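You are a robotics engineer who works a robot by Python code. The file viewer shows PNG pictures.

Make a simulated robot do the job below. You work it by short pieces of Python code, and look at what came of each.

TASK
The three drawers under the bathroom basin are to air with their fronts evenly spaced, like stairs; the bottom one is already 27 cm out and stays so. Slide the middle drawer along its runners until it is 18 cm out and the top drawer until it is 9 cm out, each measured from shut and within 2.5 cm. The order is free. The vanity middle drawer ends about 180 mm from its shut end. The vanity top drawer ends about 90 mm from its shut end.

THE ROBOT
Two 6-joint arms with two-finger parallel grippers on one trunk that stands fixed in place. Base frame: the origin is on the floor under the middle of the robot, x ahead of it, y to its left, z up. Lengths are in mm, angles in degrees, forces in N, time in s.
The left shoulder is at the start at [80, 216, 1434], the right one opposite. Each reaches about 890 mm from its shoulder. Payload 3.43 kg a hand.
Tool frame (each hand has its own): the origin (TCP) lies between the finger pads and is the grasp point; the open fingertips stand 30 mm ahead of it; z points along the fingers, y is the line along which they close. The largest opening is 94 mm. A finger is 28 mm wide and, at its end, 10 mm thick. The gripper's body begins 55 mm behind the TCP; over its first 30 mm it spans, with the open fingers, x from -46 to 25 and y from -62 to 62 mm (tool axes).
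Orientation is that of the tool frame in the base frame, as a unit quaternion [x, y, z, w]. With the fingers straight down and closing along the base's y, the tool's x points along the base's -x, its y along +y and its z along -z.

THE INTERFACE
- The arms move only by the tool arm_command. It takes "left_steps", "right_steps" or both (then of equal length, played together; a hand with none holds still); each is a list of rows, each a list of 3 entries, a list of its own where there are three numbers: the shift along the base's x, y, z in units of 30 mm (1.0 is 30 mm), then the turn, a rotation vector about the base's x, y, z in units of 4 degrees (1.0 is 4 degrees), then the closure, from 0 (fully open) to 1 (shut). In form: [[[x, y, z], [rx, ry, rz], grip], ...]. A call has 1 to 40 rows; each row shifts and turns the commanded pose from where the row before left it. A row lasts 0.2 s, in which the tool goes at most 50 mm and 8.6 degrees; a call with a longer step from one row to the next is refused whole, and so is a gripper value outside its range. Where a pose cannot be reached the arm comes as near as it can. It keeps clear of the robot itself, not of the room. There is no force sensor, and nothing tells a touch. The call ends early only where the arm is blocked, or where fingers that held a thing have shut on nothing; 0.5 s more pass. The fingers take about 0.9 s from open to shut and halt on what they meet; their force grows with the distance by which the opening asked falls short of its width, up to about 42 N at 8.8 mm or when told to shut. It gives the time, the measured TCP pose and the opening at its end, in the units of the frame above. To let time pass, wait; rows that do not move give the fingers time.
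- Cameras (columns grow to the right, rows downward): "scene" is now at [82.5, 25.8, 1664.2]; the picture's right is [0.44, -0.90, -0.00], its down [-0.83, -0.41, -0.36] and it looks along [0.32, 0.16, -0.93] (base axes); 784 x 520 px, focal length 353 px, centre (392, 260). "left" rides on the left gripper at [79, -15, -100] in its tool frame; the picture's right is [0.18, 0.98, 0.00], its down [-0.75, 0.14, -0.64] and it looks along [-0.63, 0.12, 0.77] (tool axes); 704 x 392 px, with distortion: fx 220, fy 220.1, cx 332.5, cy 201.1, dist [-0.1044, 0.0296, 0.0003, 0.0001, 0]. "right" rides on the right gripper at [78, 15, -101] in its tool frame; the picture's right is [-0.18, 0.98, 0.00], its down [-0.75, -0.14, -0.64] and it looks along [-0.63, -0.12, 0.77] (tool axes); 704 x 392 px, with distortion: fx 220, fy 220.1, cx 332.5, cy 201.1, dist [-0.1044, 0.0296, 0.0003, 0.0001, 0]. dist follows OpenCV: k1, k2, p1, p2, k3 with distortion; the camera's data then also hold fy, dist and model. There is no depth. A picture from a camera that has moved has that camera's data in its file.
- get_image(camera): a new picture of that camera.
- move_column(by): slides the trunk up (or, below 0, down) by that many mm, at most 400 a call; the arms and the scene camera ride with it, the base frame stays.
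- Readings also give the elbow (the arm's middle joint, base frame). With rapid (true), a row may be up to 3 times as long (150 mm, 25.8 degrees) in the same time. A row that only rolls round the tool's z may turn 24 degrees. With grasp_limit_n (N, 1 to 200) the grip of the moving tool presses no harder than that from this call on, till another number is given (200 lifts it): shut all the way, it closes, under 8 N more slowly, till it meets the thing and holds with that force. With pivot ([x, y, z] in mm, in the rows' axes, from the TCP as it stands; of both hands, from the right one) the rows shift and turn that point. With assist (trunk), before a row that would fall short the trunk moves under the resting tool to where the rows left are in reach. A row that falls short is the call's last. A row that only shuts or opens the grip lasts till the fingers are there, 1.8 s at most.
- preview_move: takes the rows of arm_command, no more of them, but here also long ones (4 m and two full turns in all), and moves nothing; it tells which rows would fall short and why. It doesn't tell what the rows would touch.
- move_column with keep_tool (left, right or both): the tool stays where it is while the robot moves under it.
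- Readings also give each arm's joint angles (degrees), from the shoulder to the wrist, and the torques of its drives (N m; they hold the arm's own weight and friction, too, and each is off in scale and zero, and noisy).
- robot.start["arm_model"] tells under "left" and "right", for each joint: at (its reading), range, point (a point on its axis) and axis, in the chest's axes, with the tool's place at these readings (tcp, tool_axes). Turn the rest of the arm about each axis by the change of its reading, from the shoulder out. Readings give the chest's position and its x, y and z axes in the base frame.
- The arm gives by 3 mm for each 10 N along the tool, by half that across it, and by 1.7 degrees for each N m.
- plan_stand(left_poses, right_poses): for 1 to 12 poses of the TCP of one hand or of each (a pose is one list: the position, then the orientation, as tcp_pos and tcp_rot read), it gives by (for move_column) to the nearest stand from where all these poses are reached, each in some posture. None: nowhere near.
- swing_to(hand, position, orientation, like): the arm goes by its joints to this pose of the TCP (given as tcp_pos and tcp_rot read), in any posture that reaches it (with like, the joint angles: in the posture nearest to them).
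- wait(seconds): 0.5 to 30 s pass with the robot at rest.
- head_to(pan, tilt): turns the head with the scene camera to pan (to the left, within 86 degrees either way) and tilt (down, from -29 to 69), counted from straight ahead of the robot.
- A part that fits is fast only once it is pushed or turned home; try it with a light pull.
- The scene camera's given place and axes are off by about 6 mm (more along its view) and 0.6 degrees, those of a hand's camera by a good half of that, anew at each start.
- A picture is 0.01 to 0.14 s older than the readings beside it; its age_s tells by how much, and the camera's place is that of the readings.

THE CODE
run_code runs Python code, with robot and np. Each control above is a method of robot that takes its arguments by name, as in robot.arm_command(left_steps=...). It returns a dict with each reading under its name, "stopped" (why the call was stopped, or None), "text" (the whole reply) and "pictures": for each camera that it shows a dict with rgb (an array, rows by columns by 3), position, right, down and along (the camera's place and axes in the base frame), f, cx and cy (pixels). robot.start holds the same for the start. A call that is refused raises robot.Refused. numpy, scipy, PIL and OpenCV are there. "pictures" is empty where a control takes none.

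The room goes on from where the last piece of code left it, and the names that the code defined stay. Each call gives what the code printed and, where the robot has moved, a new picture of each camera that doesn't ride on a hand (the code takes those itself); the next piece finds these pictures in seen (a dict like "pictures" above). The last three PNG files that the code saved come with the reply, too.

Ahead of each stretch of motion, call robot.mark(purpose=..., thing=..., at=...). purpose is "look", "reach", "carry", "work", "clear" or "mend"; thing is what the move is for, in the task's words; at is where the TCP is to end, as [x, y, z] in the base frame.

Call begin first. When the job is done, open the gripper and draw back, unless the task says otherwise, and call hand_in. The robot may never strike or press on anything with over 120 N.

Request:
begin()

```text
The code runs in /workdir/runs/start0.
time_s: 0.0
left_tcp_pos: [525.9, 339.9, 1000.9]
left_tcp_rot: [0.0, 1.0, 0.0, 0.0]
left_finger_gap: 94.2
left_joint angles: [15.8, 20.0, 0.0, 94.9, 0.0, -114.9, -15.8]
left_joint torques: [3.19, 14.77, 0.45, 6.49, -0.02, -0.04, -0.22]
left_elbow: [236.1, 260.4, 1105.6]
right_tcp_pos: [630.4, -148.4, 1006.9]
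right_tcp_rot: [0.001, 1.0, -0.001, 0.0]
right_finger_gap: 94.0
right_joint angles: [-7.1, 35.1, 0.0, 71.2, 0.0, -106.3, 7.1]
right_joint torques: [0.12, 20.1, 0.11, 6.52, 0.14, -0.1, 0.03]
right_elbow: [315.6, -185.1, 1157.0]
trunk travel left (down, up): [-765.0, 75.0]
chest position: [-0.5, 0.9, 1432.9]
chest axes: [[1.0, -0.0002, -0.0003], [0.0002, 1.0, 0.0], [0.0003, 0.0, 1.0]]
head pan, tilt: [26.4, 68.8]
at 0 s; pictures: scene
```

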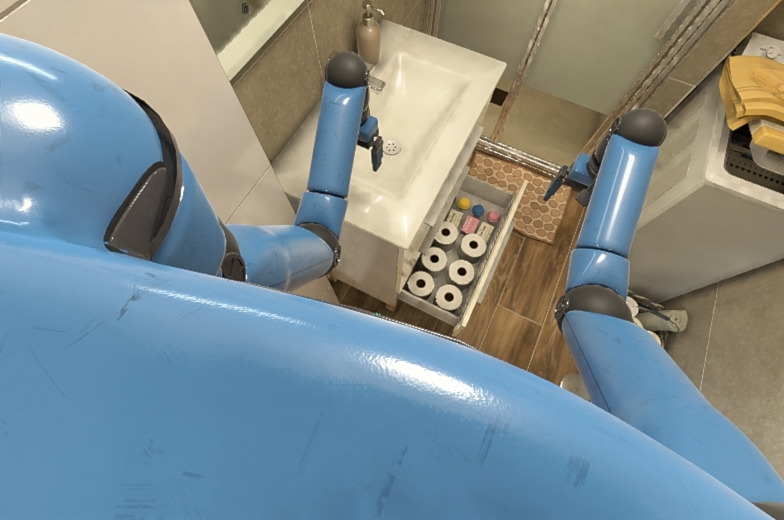

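```python
from PIL import Image
import cv2, json
print({k:v for k,v in robot.start.items() if k not in('pictures','text')})
P={}
for c in ['scene','left','right']:
    r=robot.get_image(camera=c)
    p=r['pictures'][c]; P[c]=p
    print(c,{k:v for k,v in p.items() if k!='rgb'})
    im=Image.fromarray(p['rgb'])
    if c=='scene': im=im.crop((300,0,700,380)).resize((1400,1330),Image.LANCZOS)
    else: im=im.resize((1408,784),Image.LANCZOS)
    im.save(c+'.png')
```

```text
{'stopped': None, 'time_s': 0.0, 'left_tcp_pos': [525.9, 339.9, 1000.9], 'left_tcp_rot': [0.0, 1.0, 0.0, 0.0], 'left_finger_gap': 94.2, 'left_joint angles': [15.8, 20.0, 0.0, 94.9, 0.0, -114.9, -15.8], 'left_joint torques': [3.19, 14.77, 0.45, 6.49, -0.02, -0.04, -0.22], 'left_elbow': [236.1, 260.4, 1105.6], 'right_tcp_pos': [630.4, -148.4, 1006.9], 'right_tcp_rot': [0.001, 1.0, -0.001, 0.0], 'right_finger_gap': 94.0, 'right_joint angles': [-7.1, 35.1, 0.0, 71.2, 0.0, -106.3, 7.1], 'right_joint torques': [0.12, 20.1, 0.11, 6.52, 0.14, -0.1, 0.03], 'right_elbow': [315.6, -185.1, 1157.0], 'trunk travel left (down, up)': [-765.0, 75.0], 'chest position': [-0.5, 0.9, 1432.9], 'chest axes': [[1.0, -0.0002, -0.0003], [0.0002, 1.0, 0.0], [0.0003, 0.0, 1.0]], 'head pan, tilt': [26.4, 68.8], 'arm_model': {'left': {'at': [15.75, 20.01, 0.0, 94.89, 0.0, -114.89, -15.76], 'range': [[-107.0, 107.0], [-66.0, 124.0], [0.0, 0.0], [2.0, 147.0], [-164.0, 164.0], [-115.0, 115.0], [-172.0, 172.0]], 'point': [[79.6, 215.6, 102.1], [79.6, 215.6, 0.2], [115.4, 225.7, -101.9], [232.5, 258.7, -327.6], [336.2, 287.9, -318.4], [524.7, 341.1, -227.4], [524.7, 341.1, -297.4]], 'axis': [[-0.0003, 0.0, 1.0], [0.2715, -0.9625, 0.0], [0.0, 0.0, 0.0], [0.2715, -0.9625, 0.0], [-0.8729, -0.2462, -0.4212], [0.2715, -0.9624, 0.0], [-0.0003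, -0.0001, 1.0]], 'slides': [False, False, False, False, False, False, False], 'tcp': [524.8, 341.1, -432.4], 'tool_axes': [[-1.0, 0.0002, -0.0003], [0.0002, 1.0, 0.0001], [0.0003, 0.0001, -1.0]]}, 'right': {'at': [-7.07, 35.1, 0.0, 71.19, 0.0, -106.29, 7.08], 'range': [[-107.0, 107.0], [-66.0, 124.0], [0.0, 0.0], [2.0, 147.0], [-164.0, 164.0], [-115.0, 115.0], [-172.0, 172.0]], 'point': [[79.6, -215.7, 102.1], [79.6, -215.7, 0.2], [141.7, -208.0, -88.7], [316.6, -186.3, -274.9], [423.7, -173.0, -281.9], [629.3, -147.5, -221.3], [629.3, -147.5, -291.3]], 'axis': [[0.0003, 0.0, -1.0], [0.1231, -0.9924, 0.0], [0.0, 0.0, 0.0], [0.1231, -0.9924, 0.0], [0.9525, 0.1182, 0.2808], [0.1231, -0.9924, 0.0], [0.0003, 0.0, -1.0]], 'slides': [False, False, False, False, False, False, False], 'tcp': [629.4, -147.5, -426.3], 'tool_axes': [[-1.0, 0.0002, -0.0003], [0.0002, 1.0, 0.0], [0.0003, 0.0, -1.0]]}}}
scene {'position': array([  82.5,   25.8, 1664.2]), 'right': array([ 4.444e-01, -8.958e-01, -1.000e-04]), 'down': array([-0.835 , -0.4142, -0.3621]), 'along': array([ 0.3243,  0.161 , -0.9321]), 'f': 352.8, 'cx': 392.0, 'cy': 260.0, 'age_s': 0.047}
left {'position': array([ 446.3,  325.1, 1099.6]), 'right': array([-0.1827,  0.9832,  0.001 ]), 'down': array([0.7536, 0.1395, 0.6423]), 'along': array([ 0.6314,  0.1182, -0.7665]), 'f': 220.0, 'cx': 332.5, 'cy': 201.1, 'fy': 220.1, 'dist': array([-1.044e-01,  2.960e-02,  3.000e-04,  1.000e-04,  0.000e+00]), 'model': 'radial', 'age_s': 0.04}
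right {'position': array([ 552.9, -133.2, 1106.6]), 'right': array([1.841e-01, 9.829e-01, 3.000e-04]), 'down': array([ 0.7534, -0.1413,  0.6421]), 'along': array([ 0.6312, -0.118 , -0.7666]), 'f': 220.0, 'cx': 332.5, 'cy': 201.1, 'fy': 220.1, 'dist': array([-1.044e-01,  2.960e-02,  3.000e-04,  1.000e-04,  0.000e+00]), 'model': 'radial', 'age_s': 0.037}
at 0 s; pictures: scene.png, left.png, right.png
```

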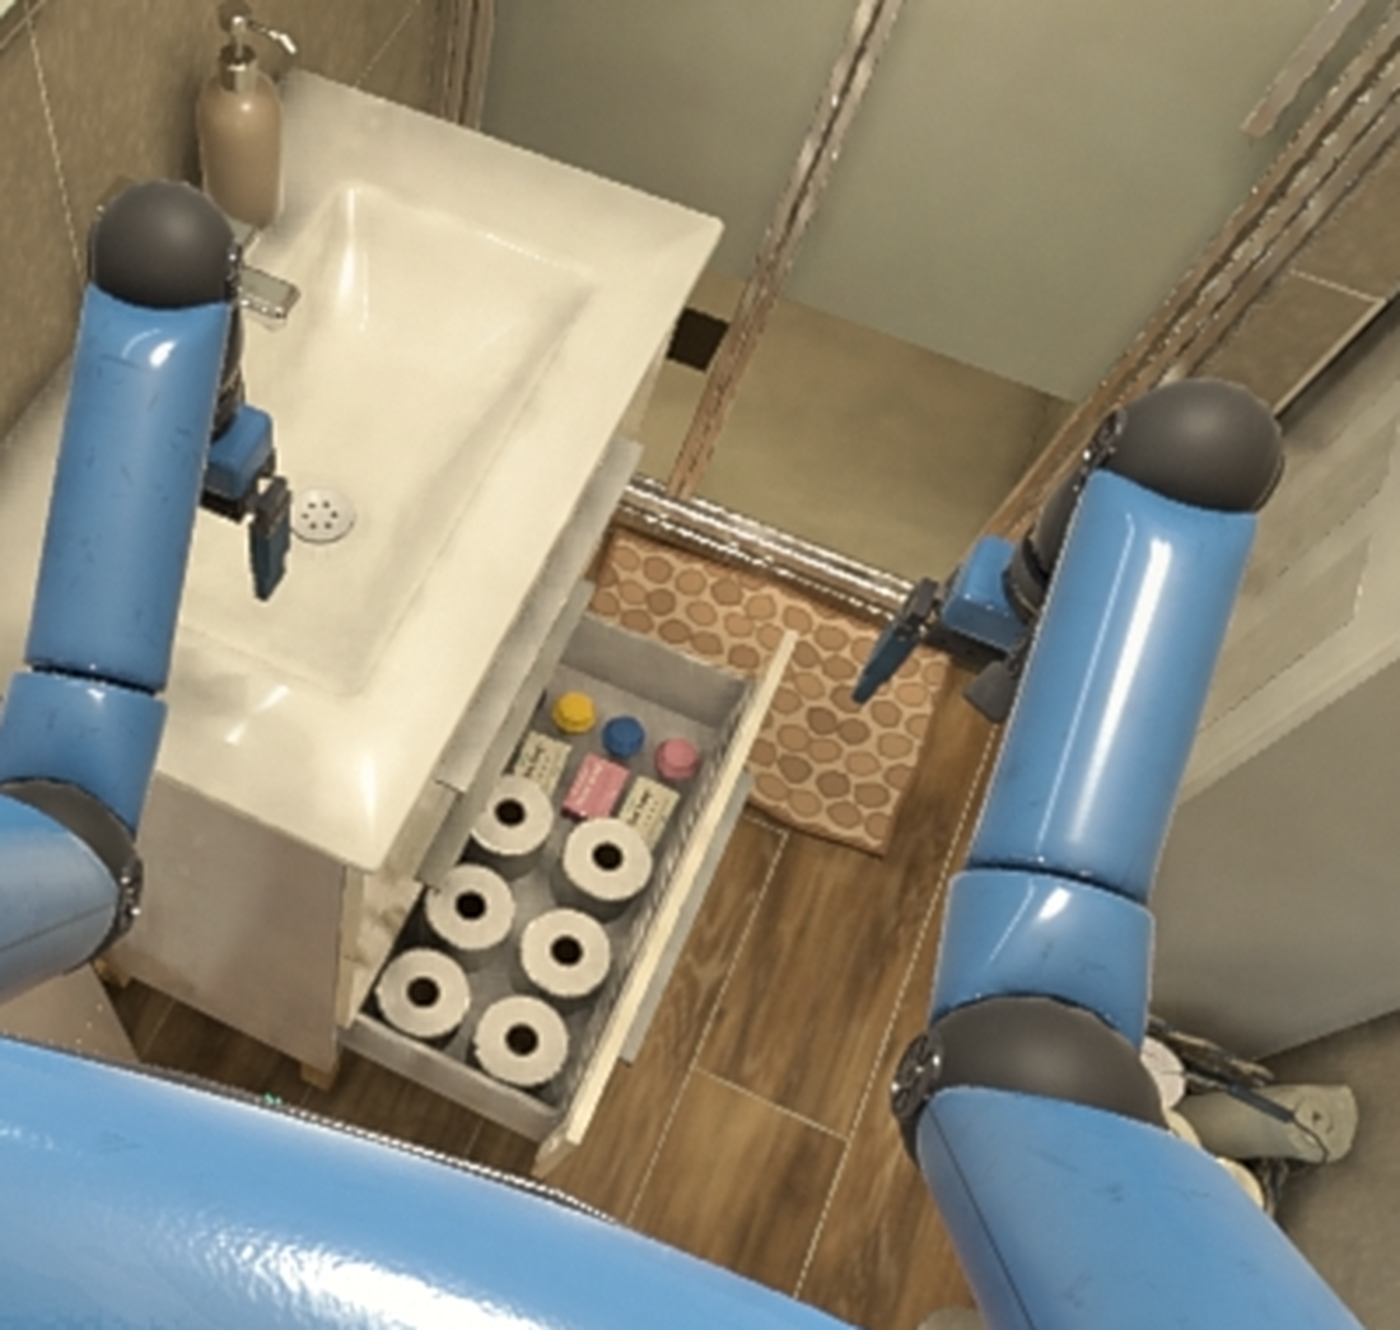

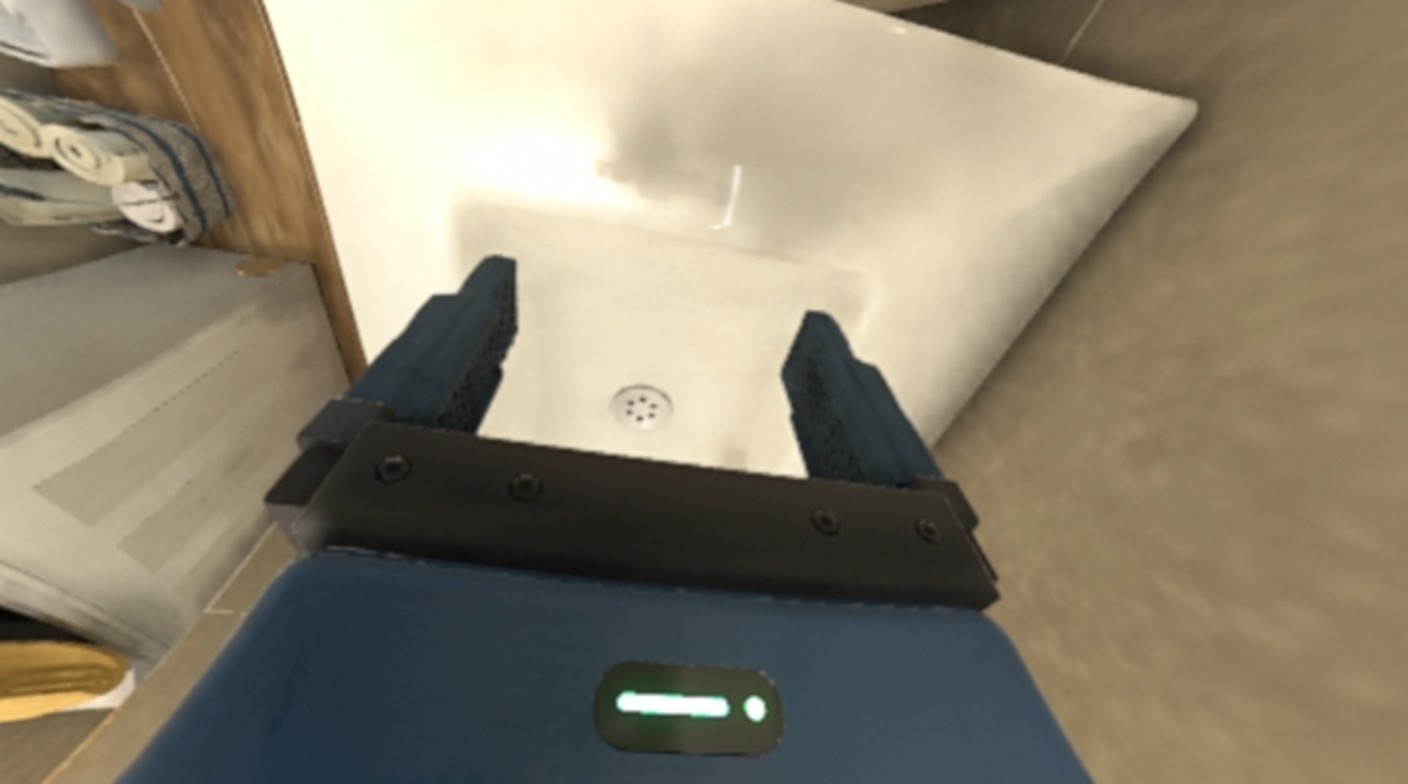

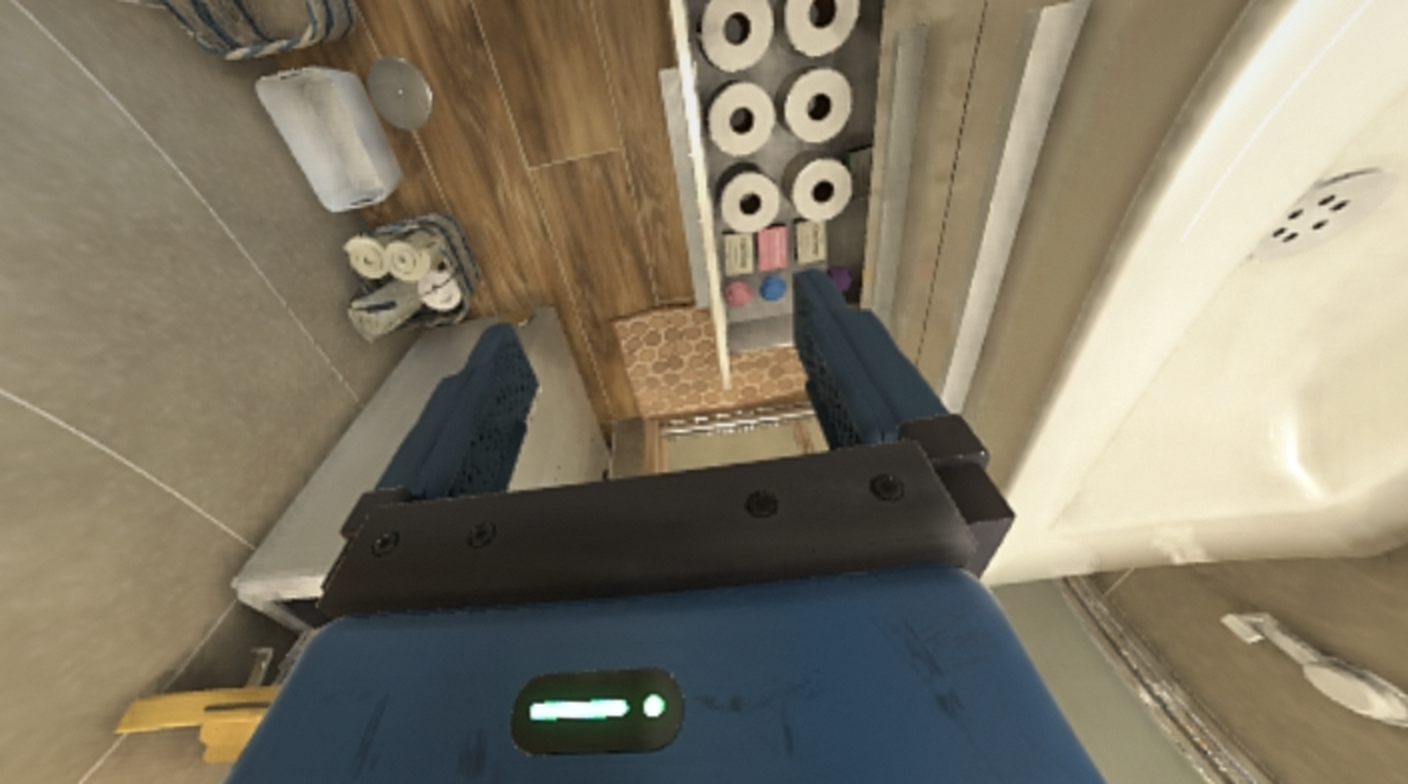

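```python
def ray(p,u,v):
    if 'dist' in p:
        K=np.array([[p['f'],0,p['cx']],[0,p['fy'],p['cy']],[0,0,1]])
        xy=cv2.undistortPointsIter(np.array([[[u,v]]],float),K,np.array(p['dist']),None,None,(cv2.TERM_CRITERIA_COUNT|cv2.TERM_CRITERIA_EPS,100,1e-9))[0,0]
    else: xy=[(u-p['cx'])/p['f'],(v-p['cy'])/p['f']]
    d=xy[0]*np.array(p['right'])+xy[1]*np.array(p['down'])+np.array(p['along'])
    return np.array(p['position'],float),d/np.linalg.norm(d)
def proj(p,X):
    d=np.array(X,float)-p['position']
    x,y,z=d@p['right'],d@p['down'],d@p['along']
    x/=z;y/=z
    if 'dist' in p:
        k1,k2,p1,p2,k3=p['dist'];r2=x*x+y*y
        s=1+k1*r2+k2*r2*r2+k3*r2**3
        x,y=x*s+2*p1*x*y+p2*(r2+2*x*x),y*s+p1*(r2+2*y*y)+2*p2*x*y
        return np.array([p['cx']+p['f']*x,p['cy']+p['fy']*y])
    return np.array([p['cx']+p['f']*x,p['cy']+p['f']*y])
def tri(*obs):
    A=np.zeros((3,3));b=np.zeros(3);R=[ray(*o) for o in obs]
    for o,d in R:
        M=np.eye(3)-np.outer(d,d);A+=M;b+=M@o
    X=np.linalg.solve(A,b)
    return X.round(1),[round(float(np.linalg.norm(np.cross(X-o,d))),1) for o,d in R]
def plane(p,u,v,ax,val):
    o,d=ray(p,u,v);return (o+d*(val-o[ax])/d[ax]).round(1)
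from PIL import ImageDraw
def zoom(p,box,s,name,step=10,pts=()):
    im=Image.fromarray(p['rgb']).crop(box);im=im.resize((im.width*s,im.height*s),Image.BICUBIC)
    d=ImageDraw.Draw(im)
    for u in range((box[0]//step+1)*step,box[2],step):
        x=(u-box[0]+.5)*s;d.line([x,0,x,8],fill='red');d.text((x-8,10),str(u),fill='red')
    for v in range((box[1]//step+1)*step,box[3],step):
        y=(v-box[1]+.5)*s;d.line([0,y,8,y],fill='red');d.text((10,y-5),str(v),fill='red')
    for X in pts:
        u,v=proj(p,X);x=(u-box[0]+.5)*s;y=(v-box[1]+.5)*s
        d.ellipse([x-3,y-3,x+3,y+3],outline='lime')
    im.save(name)
zoom(P['scene'],(385,105,545,345),6,'a.png')
zoom(P['right'],(320,0,560,220),6,'b.png')
```

```text
at 0 s; pictures: a.png, b.png
```

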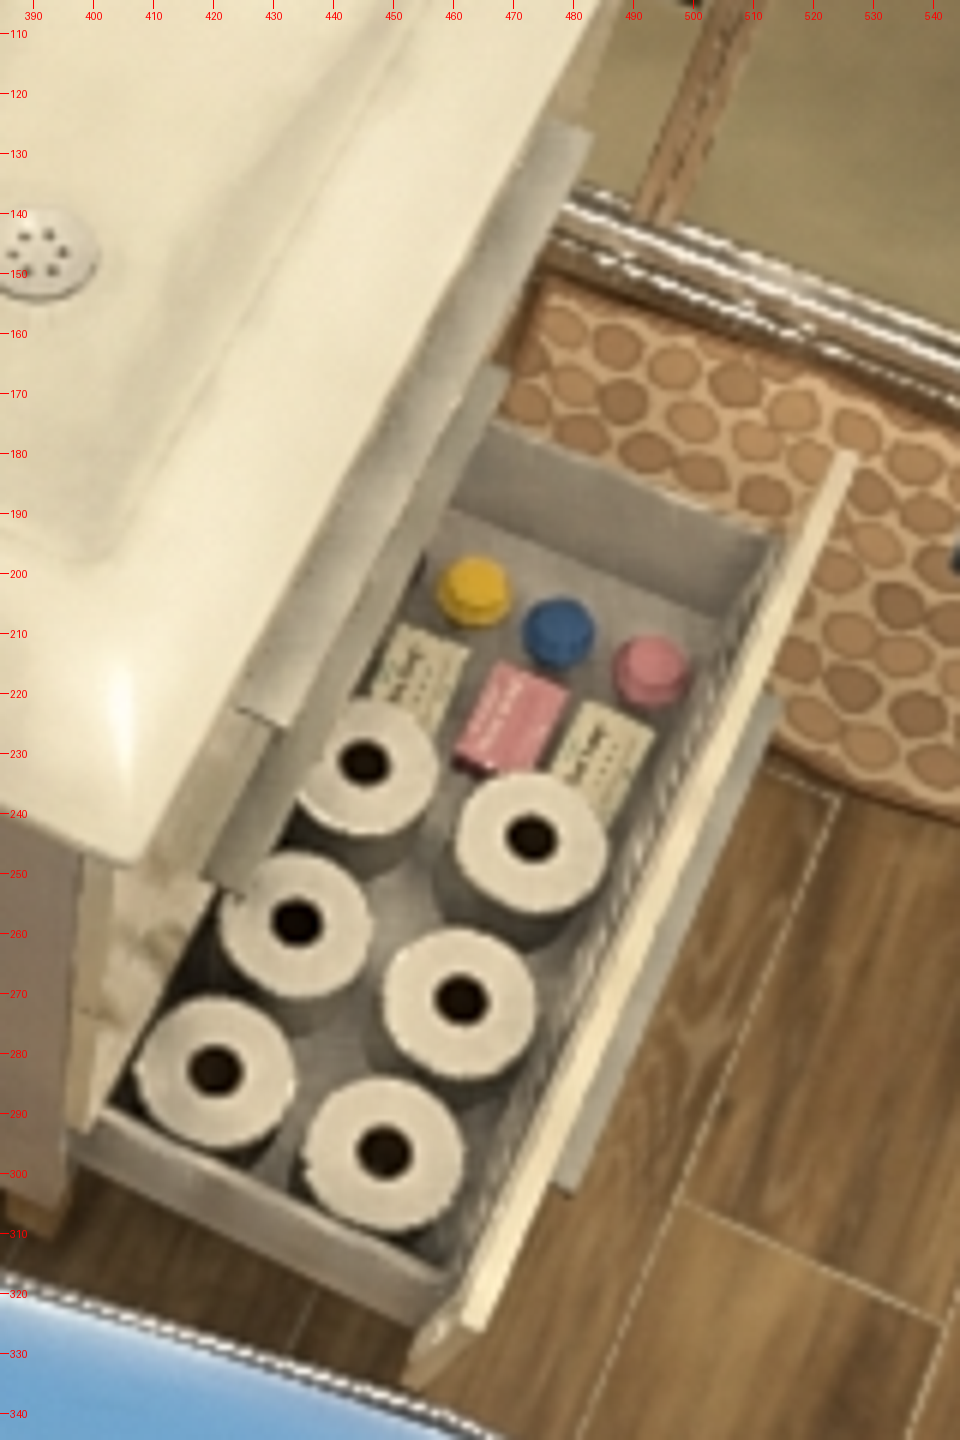

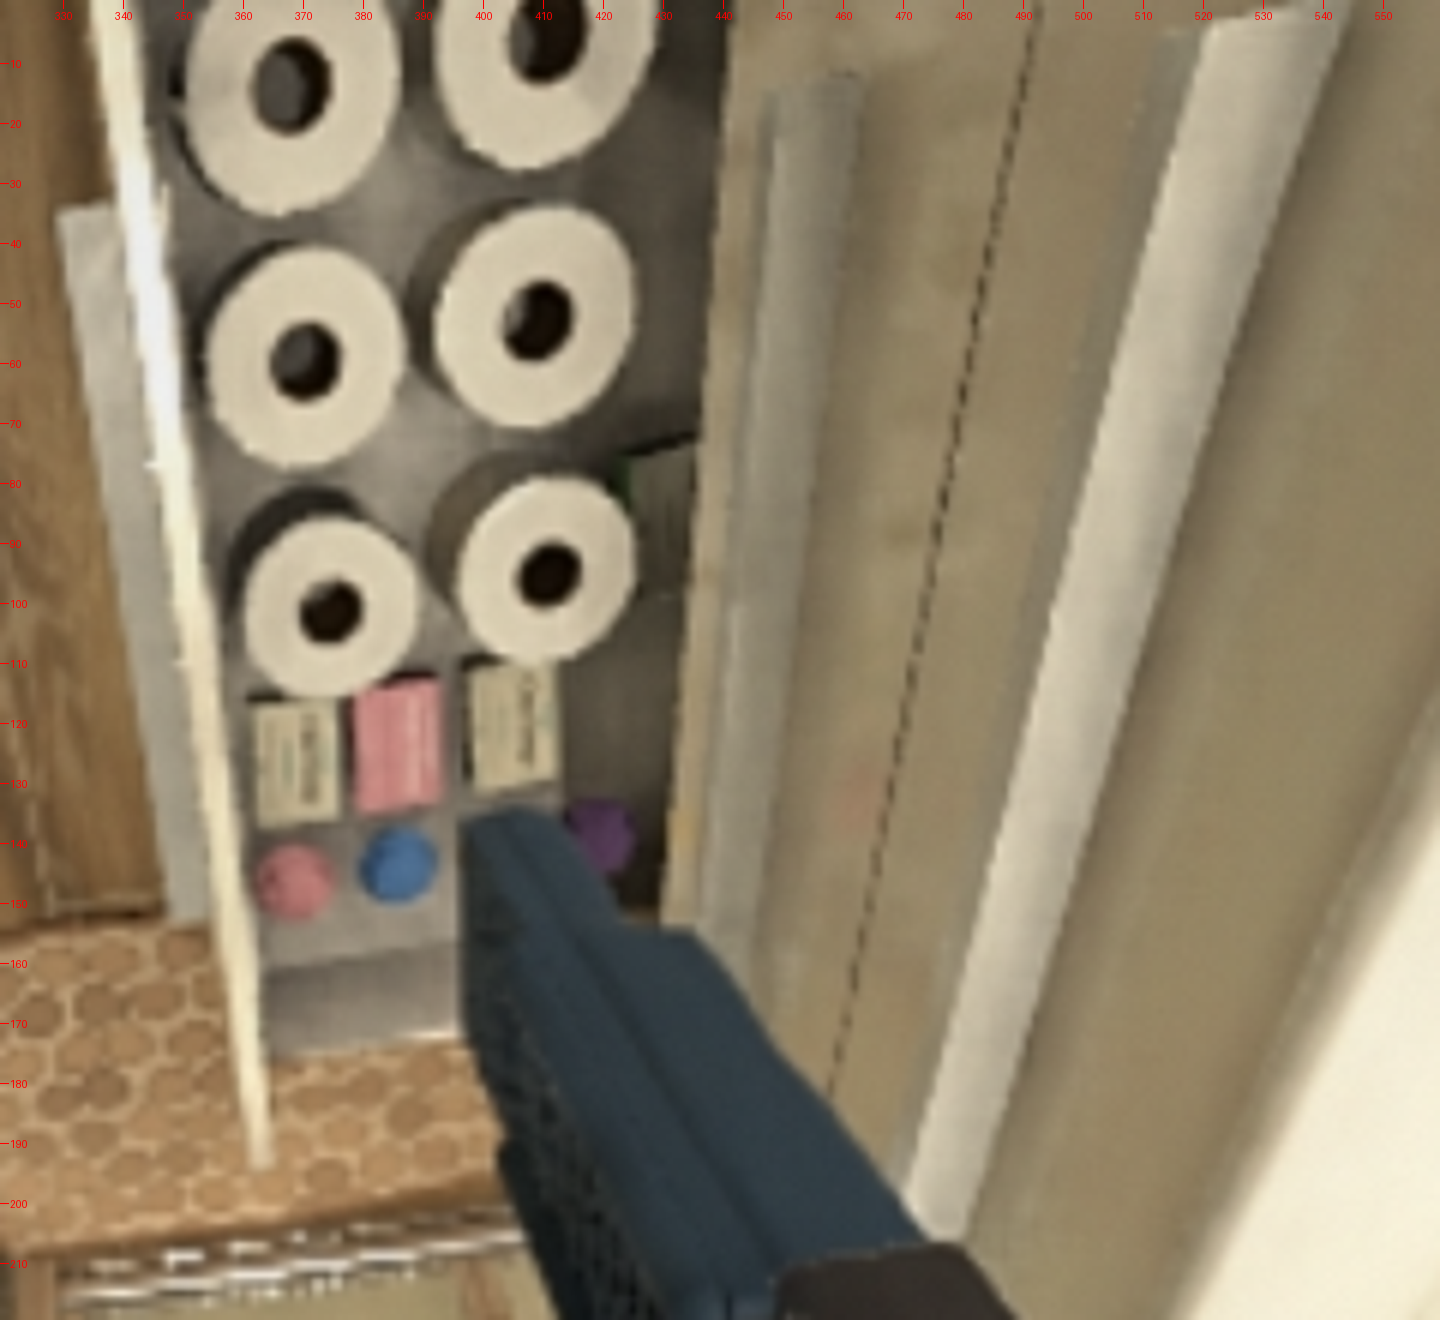

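```python
S,R=P['scene'],P['right']
for n,a,b in [('roll',(473,244.2),(374.5,101.3)),('roll',(445,231.5),(411,95)),('roll',(461.2,271.2),(370.3,59.5)),('roll',(433.8,258.2),(409,52.7)),('roll',(448.5,296.6),(368,13.5)),
 ('bot front far top',(526,180),(363,194)),('bot handle near outer',(480.3,303.6),(329,35)),('bot handle far outer',(514.5,221),(347.5,153.5)),
 ('mid handle near outer',(425.5,254),(449,14.5)),('mid handle near inner',(418,250.5),(463,11.5)),
 ('top handle near outer',(432.5,225.5),(520.5,4)),('top handle near inner',(424,222),(545,-1)),('drain',(391.7,146.5),(652,110))]:
    print(n,tri((S,*a),(R,*b)))
print('drain L',tri((S,391.7,146.5),(P['left'],320.5,204)))
zoom(P['right'],(430,0,570,70),10,'b.png')
zoom(P['scene'],(385,205,465,315),10,'a.png')
```

```text
roll (array([819.7, -15.4, 208.7]), [0.4, 0.4])
roll (array([812.5, 121.7, 228.4]), [0.9, 0.9])
roll (array([669.7, -18.3, 222.5]), [1.8, 1.8])
roll (array([668. , 112.9, 234.1]), [0.7, 0.7])
roll (array([536.7, -13.9, 234.4]), [2.5, 2.5])
bot front far top (array([1176.5, -110.1,  315.9]), [9.0, 9.0])
bot handle near outer (array([ 571.8, -145.6,  223.4]), [2.8, 2.8])
bot handle far outer (array([1086.3, -156.3,   97.4]), [1.4, 1.4])
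mid handle near outer (array([570.8, 133.1, 479.2]), [1.5, 1.5])
mid handle near inner (array([570.1, 162.9, 482.1]), [1.5, 1.5])
top handle near outer (array([568.8, 131.5, 712.9]), [1.7, 1.7])
top handle near inner (array([569.1, 160. , 713.9]), [3.2, 3.2])
drain (array([743.4, 354.3, 758.2]), [2.2, 2.2])
drain L (array([744.9, 355.6, 752.3]), [0.1, 0.1])
at 0 s; pictures: b.png, a.png
```

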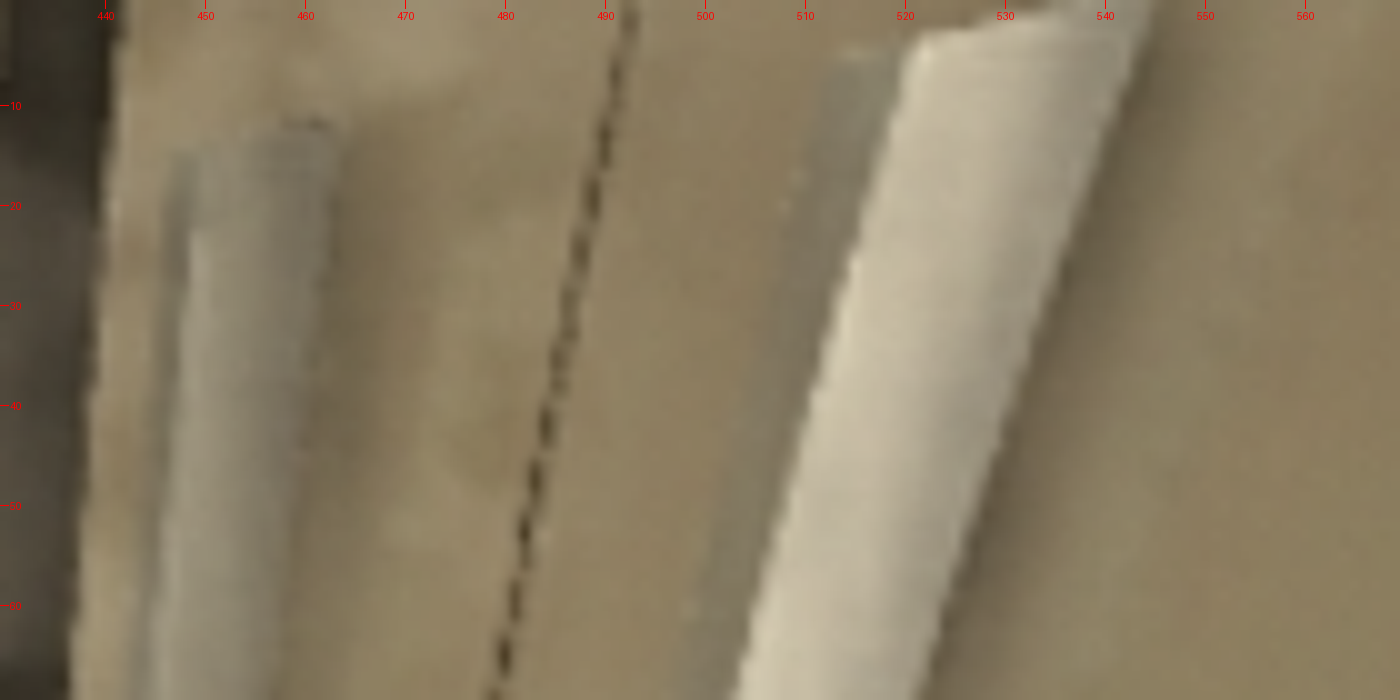

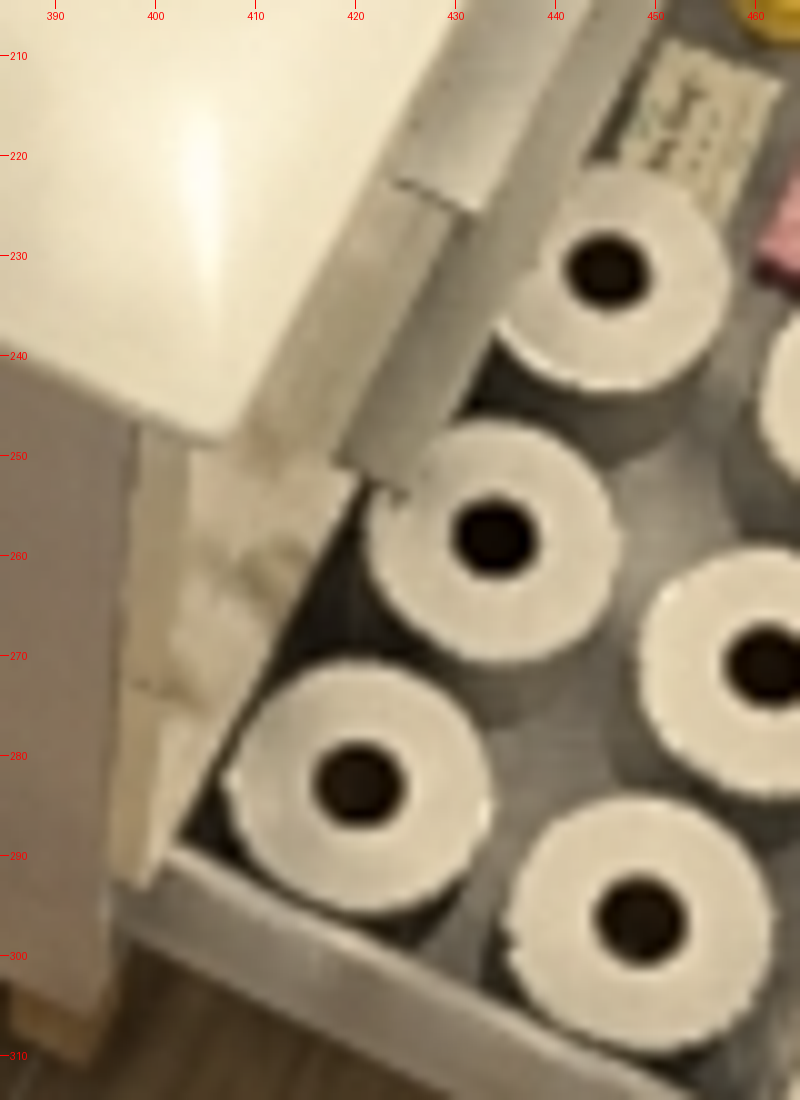

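```python
print('lip bottom top handle',plane(R,512.5,5.5,1,131.5),plane(R,520.5,4,1,131.5), plane(R,497.5,69,1,131.5),plane(R,503,69,1,131.5),plane(R,470.5,197,1,131.5))
print('lip mid',plane(R,446.3,15,1,132),plane(R,449,14.5,1,132))
print('gap',[plane(R,*q,1,161) for q in [(492.5,0),(479,69),(458,180)]])
print('mid bottom',[plane(R,*q,1,161) for q in [(441,0),(436.5,69),(429.5,150)]])
print('top handle scene',plane(S,432.5,225.5,2,713),plane(S,483.5,126.5,2,713))
print('mid handle scene',plane(S,425.5,254,2,479),plane(S,469.5,166.5,2,479))
print('bot handle scene',plane(S,480.3,303.6,2,245),plane(S,514.5,221,2,245))
print('bot handle R',plane(R,329,35,2,245),plane(R,347.5,153.5,2,245))
print('bot front scene',[plane(S,*q,2,350) for q in [(465,326.5),(461.5,324.5),(527.5,180.5),(524,179.5)]])
print('bot front R',[plane(R,*q,2,350) for q in [(334,0),(342.5,0),(360.5,194),(365,194)]])
for z in (840,860,880):print('counter',[plane(S,*q,2,z) for q in [(407,248.5),(506.5,63)]])
print('washer',[plane(S,*q,2,850) for q in [(706,181),(784,215),(724,70)]],[plane(S,*q,2,0) for q in [(660,302),(640,295)]])
print('washer R',plane(R,277,153,2,0),plane(R,117,292,2,850),tri((S,706,181),(R,117,292)))
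print('basket',plane(R,240,140,2,0),plane(R,215,47,2,0),plane(R,200,90,2,300))
zoom(S,(520,0,784,420),3,'a.png',20)
```

```text
lip bottom top handle [570.1 131.5 699.1] [569.9 131.5 715. ] [652.  131.5 701.5] [649.9 131.5 715.6] [923.4 131.5 714.8]
lip mid [572.  132.  470.1] [571.6 132.  484.6]
gap [array([560.2, 161. , 594.4]), array([672.5, 161. , 594.2]), array([963.8, 161. , 593.7])]
mid bottom [array([540.7, 161. , 357.9]), array([707.8, 161. , 361.7]), array([989.8, 161. , 355.8])]
top handle scene [567.2 130.5 713. ] [986.3 128.  713. ]
mid handle scene [569.8 132.  479. ] [994.2 130.7 479. ]
bot handle scene [ 565.3 -140.4  245. ] [ 990.7 -140.1  245. ]
bot handle R [ 570.6 -147.8  245. ] [1009.2 -152.1  245. ]
bot front scene [array([ 422.6, -108.8,  350. ]), array([423.7, -94.2, 350. ]), array([1138. , -112.8,  350. ]), array([1136.2,  -97.4,  350. ])]
bot front R [array([ 492.8, -117.7,  350. ]), array([496.9, -95.6, 350. ]), array([1158.6, -121.8,  350. ]), array([1162.3, -102.3,  350. ])]
counter [array([414.2, 148. , 840. ]), array([1138. ,  140.5,  840. ])]
counter [array([406.2, 145. , 860. ]), array([1112.4,  137.7,  860. ])]
counter [array([398.1, 142. , 880. ]), array([1086.8,  134.9,  880. ])]
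washer [array([ 950. , -494.2,  850. ]), array([ 932.1, -692.3,  850. ]), array([1399.2, -481.1,  850. ])] [array([1042.3, -944.8,    0. ]), array([1034.6, -850.6,    0. ])]
washer R [1061.4 -544.4    0. ] [ 969.6 -798.8  850. ] (array([ 726.3, -376.1, 1026.9]), [24.7, 24.7])
basket [ 945.4 -718.2    0. ] [ 515.5 -643.2    0. ] [ 632.1 -620.4  300. ]
at 0 s; pictures: a.png
```

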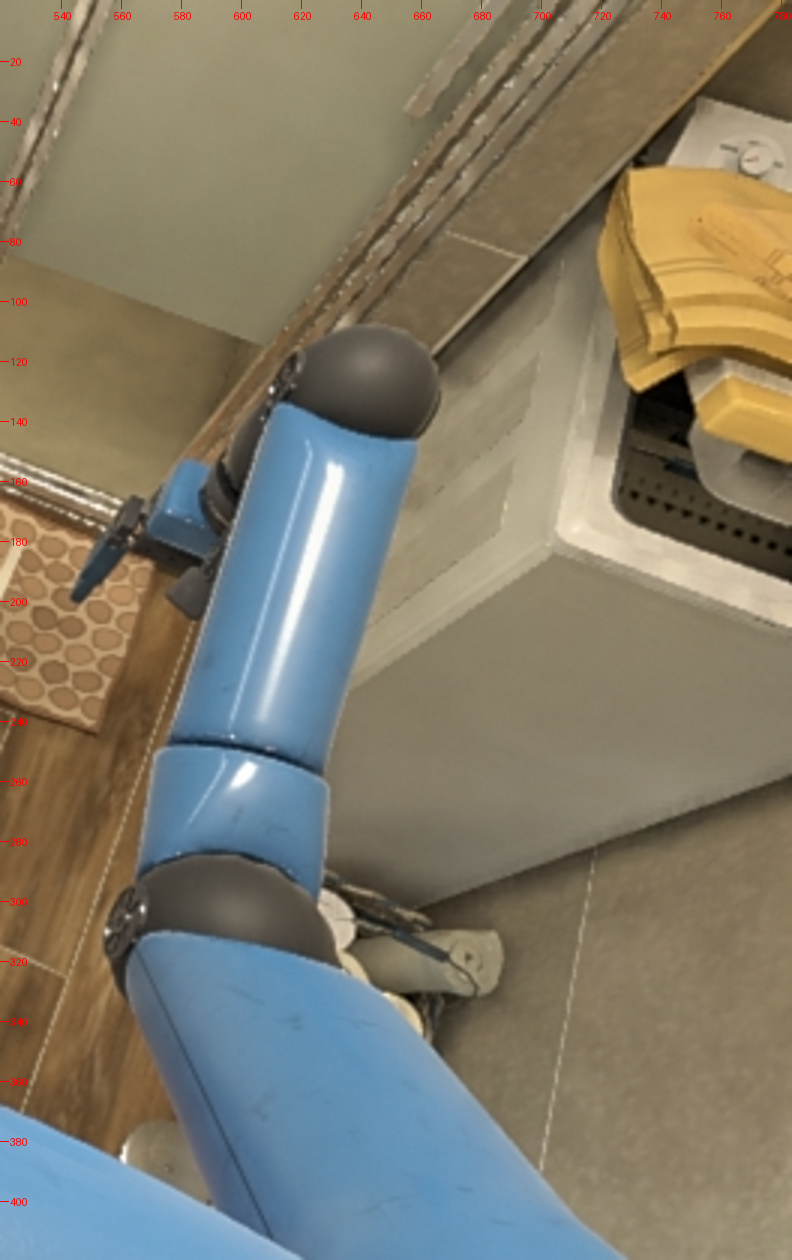

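```python
from scipy.spatial.transform import Rotation as Rot
def ease(n):
    t=np.linspace(0,1,n+1);return np.diff(t*t*(3-2*t))
def rows(p0,q0,p1,q1,n,g0,g1=None):
    g1=g0 if g1 is None else g1
    dp=np.array(p1,float)-np.array(p0,float)
    rv=np.degrees((Rot.from_quat(q1)*Rot.from_quat(q0).inv()).as_rotvec())
    e=ease(n);c=np.cumsum(e)
    return [[(dp*w/30).tolist(),(rv*w/4).tolist(),float(np.clip(g0+(g1-g0)*s,0,1))] for w,s in zip(e,c)]
st=robot.start
yaw=28
Rg=Rot.from_euler('z',-yaw,degrees=True)*Rot.from_euler('x',90,degrees=True)*Rot.from_quat([0,1,0,0])
qg=Rg.as_quat();print(Rg.as_matrix().T.round(2),qg)
D=340
Lr=rows(st['left_tcp_pos'],st['left_tcp_rot'],[290,216,970],[0,1,0,0],18,0)
Rr=rows(st['right_tcp_pos'],st['right_tcp_rot'],[660,50,707+D],qg,18,0,0.4)
r=robot.preview_move(left_steps=Lr,right_steps=Rr);print(r['text'])
Z=[[0,0,0],[0,0,0],0]
ex=[[[0,72/30,0],[0,0,0],.4],[[0,-90/30,0],[0,0,0],.4],[[0,-90/30,0],[0,0,0],.4],[[0,-70/30,0],[0,0,0],.4]]
r=robot.preview_move(left_steps=Lr+[Z]*4,right_steps=Rr+ex);print(r['text'])
print(robot.plan_stand(right_poses=[[660,122,475]+qg.tolist(),[660,-130,475]+qg.tolist()])['text'])
zoom(S,(0,0,400,320),3,'a.png',20)
```

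```text
[[-0.88  0.47  0.  ]
 [ 0.    0.    1.  ]
 [ 0.47  0.88 -0.  ]] [0.17106461 0.68610269 0.68610269 0.17106461]
left hand would fall short: row 3, 5, 6, 8, 10 (row 3: joint 5 at its end (1 is at the shoulder); short by 9.0 mm and 0.0 degrees; another posture of the arm reaches the last pose; with assist the robot looks for a place from which the rows are in reach)
left hand would fall short: row 3, 4, 5, 6, 7, 8, 9, 10, 11, 12, 13, 14 (row 3: joint 5 at its end (1 is at the shoulder); short by 9.0 mm and 0.0 degrees; another posture of the arm reaches the last pose; with assist the robot looks for a place from which the rows are in reach)
by: -700.0
at 0 s; pictures: scene, a.png
```

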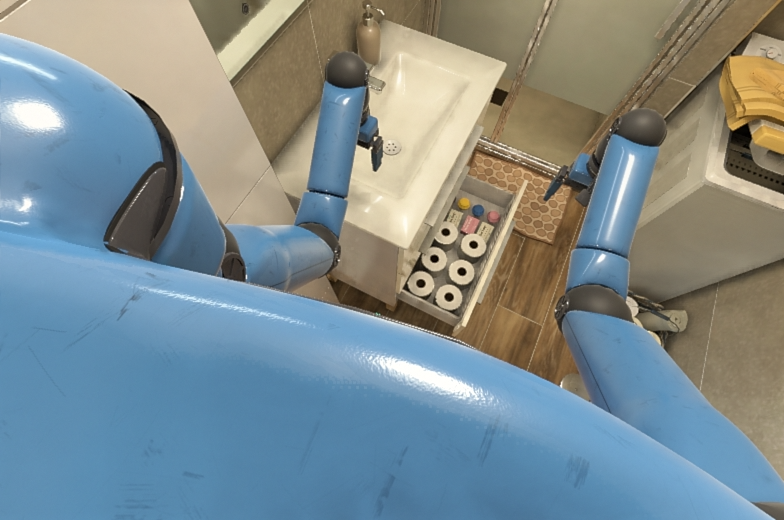

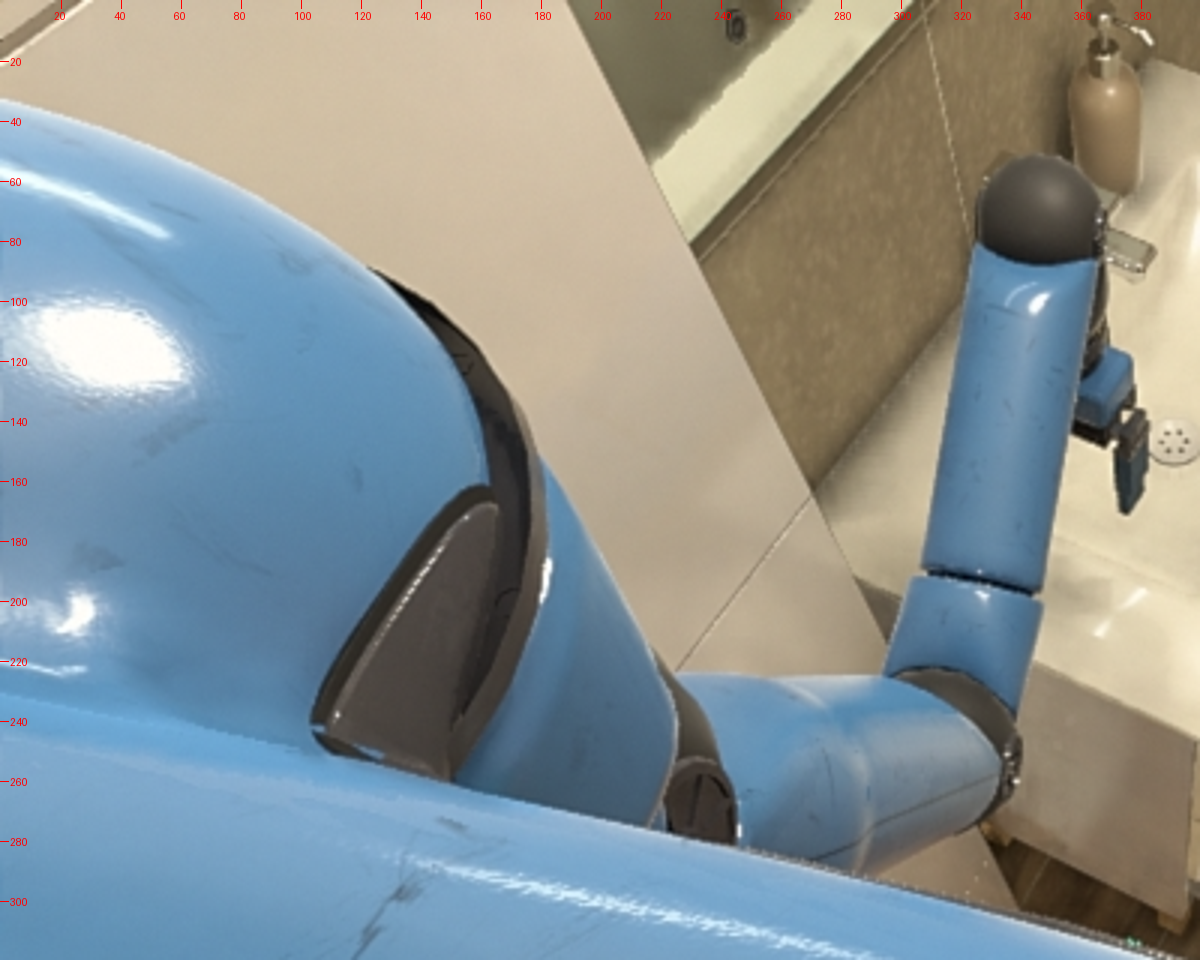

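```python
from scipy.optimize import least_squares
AM=st['arm_model']
def fk(h,q,chest):
    m=AM[h];Rm=np.eye(3);t=np.zeros(3);pts=[]
    for i in range(7):
        p=np.array(m['point'][i]);a=np.array(m['axis'][i]);pts.append(Rm@p+t+chest)
        Ri=Rot.from_rotvec(a*np.radians(q[i]-m['at'][i])).as_matrix()
        t=t+Rm@(p-Ri@p);Rm=Rm@Ri
    return Rm@np.array(m['tcp'])+t+chest,Rm@np.array(m['tool_axes']).T,pts
def ik(h,p,quat,chest,q0):
    idx=[0,1,3,4,5,6]
    def f(x):
        q=np.zeros(7);q[idx]=x;P_,R_,_=fk(h,q,chest)
        return np.r_[P_-p,200*(Rot.from_matrix(R_)*Rot.from_quat(quat).inv()).as_rotvec()]
    s=least_squares(f,np.array(q0)[idx]);q=np.zeros(7);q[idx]=s.x
    return q,np.linalg.norm(s.fun)
ch=np.array(st['chest position'])
def trace(h,p,quat,rs,chest,q0,every=2):
    p=np.array(p,float);Rr_=Rot.from_quat(quat);q=q0
    for i,r in enumerate(rs):
        p=p+30*np.array(r[0]);Rr_=Rot.from_rotvec(np.radians(4*np.array(r[1])))*Rr_
        q,e=ik(h,p,Rr_.as_quat(),chest,q)
        if i%every==every-1 or i>=len(rs)-4:
            pts=fk(h,q,chest)[2];print(i,p.round(),q.round(),round(e,1),'elb',pts[3].round(),'wr',pts[5].round())
    return q
ql=(Rot.from_euler('y',-14,degrees=True)*Rot.from_quat([0,1,0,0])).as_quat()
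Lr=rows(st['left_tcp_pos'],st['left_tcp_rot'],[320,216,955],ql,18,0)
trace('left',st['left_tcp_pos'],st['left_tcp_rot'],Lr,ch,st['left_joint angles'])
trace('right',st['right_tcp_pos'],st['right_tcp_rot'],Rr+ex,ch,st['right_joint angles'])
r=robot.preview_move(left_steps=Lr+[Z]*4,right_steps=Rr+ex);print(r['text'])
L=P['left']
for z in (840,850,860,870): print(z,plane(L,597,52,2,z),plane(L,430,4,2,z),plane(S,285,191,2,z),plane(S,345,220,2,z),plane(L,133,0,2,z),plane(L,180,170,2,z),plane(R,630,0,2,z),plane(R,510,245,2,z))
```

```text
1 [519. 336. 999.] [  15.   19.    0.   97.    0. -115.  -15.] 0.0 elb [ 225.  256. 1102.] wr [ 517.  336. 1204.]
3 [500. 324. 995.] [  15.   15.    0.  102.    0. -115.  -14.] 0.0 elb [ 202.  249. 1092.] wr [ 494.  324. 1200.]
5 [473. 308. 989.] [  14.    9.    0.  109.    1. -114.  -13.] 0.0 elb [ 169.  238. 1081.] wr [ 460.  308. 1194.]
7 [440. 288. 982.] [  12.    2.    0.  116.    1. -112.  -11.] 0.0 elb [ 127.  227. 1072.] wr [ 419.  288. 1186.]
9 [406. 268. 974.] [  10.   -6.    0.  122.    1. -108.   -9.] 0.0 elb [  80.  217. 1069.] wr [ 377.  268. 1177.]
11 [373. 248. 967.] [   7.  -13.    0.  127.    1. -104.   -7.] 0.0 elb [  34.  211. 1072.] wr [ 336.  248. 1169.]
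13 [346. 232. 961.] [  4. -19.   0. 131.   1. -99.  -4.] 0.0 elb [  -6.  211. 1079.] wr [ 303.  232. 1161.]
14 [335. 225. 958.] [  2. -22.   0. 132.   1. -97.  -2.] 0.0 elb [ -21.  212. 1083.] wr [ 289.  225. 1158.]
15 [327. 220. 957.] [  1. -24.   0. 133.   0. -96.  -1.] 0.0 elb [ -33.  214. 1086.] wr [ 279.  220. 1156.]
16 [322. 217. 955.] [  0. -25.   0. 133.   0. -95.  -0.] 0.0 elb [ -40.  216. 1089.] wr [ 273.  217. 1154.]
17 [320. 216. 955.] [ -0. -25.   0. 134.  -0. -94.   0.] 0.0 elb [ -43.  217. 1090.] wr [ 270.  216. 1154.]
1 [ 631. -142. 1008.] [  -7.   35.    0.   72.    3. -106.    8.] 0.0 elb [ 316. -188. 1158.] wr [ 629. -152. 1213.]
3 [ 634. -123. 1012.] [  -6.   34.    0.   74.   11. -103.   11.] 0.0 elb [ 311. -192. 1153.] wr [ 623. -162. 1213.]
5 [ 638.  -97. 1017.] [ -4.  32.   0.  76.  22. -98.  15.] 0.0 elb [ 301. -198. 1145.] wr [ 614. -175. 1205.]
7 [ 643.  -66. 1024.] [ -3.  29.   0.  77.  35. -90.  18.] 0.0 elb [ 287. -203. 1134.] wr [ 602. -184. 1186.]
9 [ 648.  -33. 1030.] [ -3.  26.   0.  76.  48. -79.  18.] 0.0 elb [ 272. -204. 1124.] wr [ 589. -185. 1154.]
11 [ 6.520e+02 -1.000e+00  1.037e+03] [ -5.  24.   0.  73.  62. -68.  13.] 0.0 elb [ 259. -200. 1117.] wr [ 578. -175. 1117.]
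13 [ 656.   25. 1042.] [ -7.  23.   0.  68.  76. -59.   5.] 0.0 elb [ 254. -194. 1114.] wr [ 570. -157. 1082.]
15 [ 659.   43. 1046.] [ -9.  23.   0.  63.  89. -54.  -3.] 0.0 elb [ 255. -187. 1115.] wr [ 565. -139. 1056.]
17 [ 660.   50. 1047.] [-10.  24.   0.  60.  95. -52.  -7.] 0.0 elb [ 256. -184. 1116.] wr [ 564. -131. 1047.]
18 [ 660.  122. 1047.] [-18.  27.   0.  54.  98. -45. -12.] 0.0 elb [ 270. -154. 1129.] wr [ 564.  -59. 1047.]
19 [ 660.   32. 1047.] [ -8.  23.   0.  61.  94. -54.  -7.] 0.0 elb [ 254. -191. 1115.] wr [ 564. -149. 1047.]
20 [ 660.  -58. 1047.] [  3.  22.   0.  63.  92. -65.  -6.] 0.0 elb [ 251. -223. 1112.] wr [ 564. -239. 1047.]
21 [ 660. -128. 1047.] [ 11.  24.   0.  60.  92. -73.  -6.] 0.0 elb [ 258. -249. 1117.] wr [ 564. -309. 1047.]
every row is in reach
840 [411.4 598.3 840. ] [410.4 410.2 840. ] [420.1 517.4 840. ] [415.3 328.6 840. ] [456.5 140.9 840. ] [642.6 138.8 840. ] [585.2 139.7 840. ] [955.1 162.6 840. ]
850 [412.8 587.8 850. ] [411.8 406.9 850. ] [416.1 511.4 850. ] [411.2 324.9 850. ] [456.1 147.9 850. ] [635.1 146.  850. ] [584.  129.5 850. ] [940.  151.5 850. ]
860 [414.1 577.2 860. ] [413.1 403.7 860. ] [412.  505.5 860. ] [407.2 321.2 860. ] [455.7 155.  860. ] [627.5 153.1 860. ] [582.8 119.3 860. ] [924.9 140.4 860. ]
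870 [415.5 566.7 870. ] [414.5 400.4 870. ] [407.9 499.5 870. ] [403.2 317.5 870. ] [455.3 162.1 870. ] [619.9 160.3 870. ] [581.6 109.  870. ] [909.9 129.3 870. ]
at 0 s; pictures: scene
```

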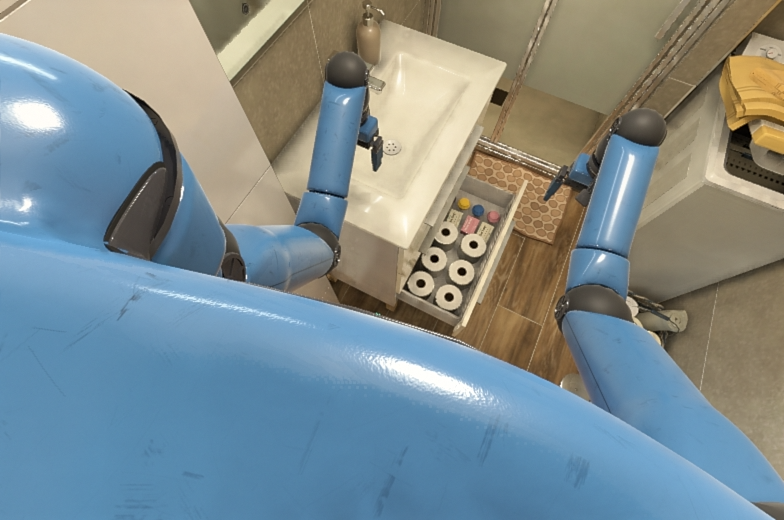

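```python
Lr=rows(st['left_tcp_pos'],st['left_tcp_rot'],[312,212,960],ql,15,0)
Rr=rows(st['right_tcp_pos'],st['right_tcp_rot'],[675,55,707+D],qg,15,0)
for i,r_ in enumerate(Rr): r_[2]=0.4*(i+1)/15
print(max(np.linalg.norm(r_[1])*4 for r_ in Rr))
if max(np.linalg.norm(r_[1])*4 for r_ in Rr)>8.5:
    Lr=rows(st['left_tcp_pos'],st['left_tcp_rot'],[312,212,955],ql,17,0)
    Rr=rows(st['right_tcp_pos'],st['right_tcp_rot'],[675,55,707+D],qg,17,0,0.4)
t=robot.preview_move(left_steps=Lr,right_steps=Rr)['text'];print(t)
def snap(c,name=None,s=2):
    p=robot.get_image(camera=c)['pictures'][c]
    if name:
        im=Image.fromarray(p['rgb']);im.resize((im.width*s,im.height*s),Image.LANCZOS).save(name)
    return p
if 'every row' in t:
    robot.mark(purpose='reach',thing='vanity top drawer',at=[675,55,707])
    r=robot.arm_command(left_steps=Lr,right_steps=Rr);print(r['text'])
    L1=snap('left','a.png');R1=snap('right','b.png')
```

```text
9.329800355910578
every row is in reach
time_s: 3.9
left_tcp_pos: [311.8, 213.9, 956.5]
left_tcp_rot: [-0.001, 0.993, 0.002, 0.121]
left_finger_gap: 94.2
left_joint angles: [-1.1, -27.0, 0.0, 134.6, -0.5, -93.7, 1.1]
left_joint torques: [3.01, -0.01, 0.76, 6.97, -0.02, 0.24, -0.24]
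left_elbow: [-50.9, 219.0, 1095.8]
right_tcp_pos: [675.4, 55.2, 1046.9]
right_tcp_rot: [0.172, 0.685, 0.686, 0.173]
right_finger_gap: 57.0
right_joint angles: [-10.3, 26.8, 0.0, 55.4, 96.3, -51.9, -10.1]
right_joint torques: [-0.04, 18.32, 0.3, 7.25, 0.92, -0.35, 0.11]
right_elbow: [270.7, -177.9, 1126.5]
left joints allow a turn about the tool's z of: [170.0, -170.0]
right joints allow a turn about the tool's z of: [180.0, -160.0]
trunk travel left (down, up): [-765.0, 75.0]
chest position: [-0.8, 0.9, 1432.9]
chest axes: [[1.0, 0.0, -0.0001], [0.0, 1.0, 0.0], [0.0001, 0.0, 1.0]]
head pan, tilt: [26.4, 68.8]
at 4 s; pictures: scene, a.png, b.png
```

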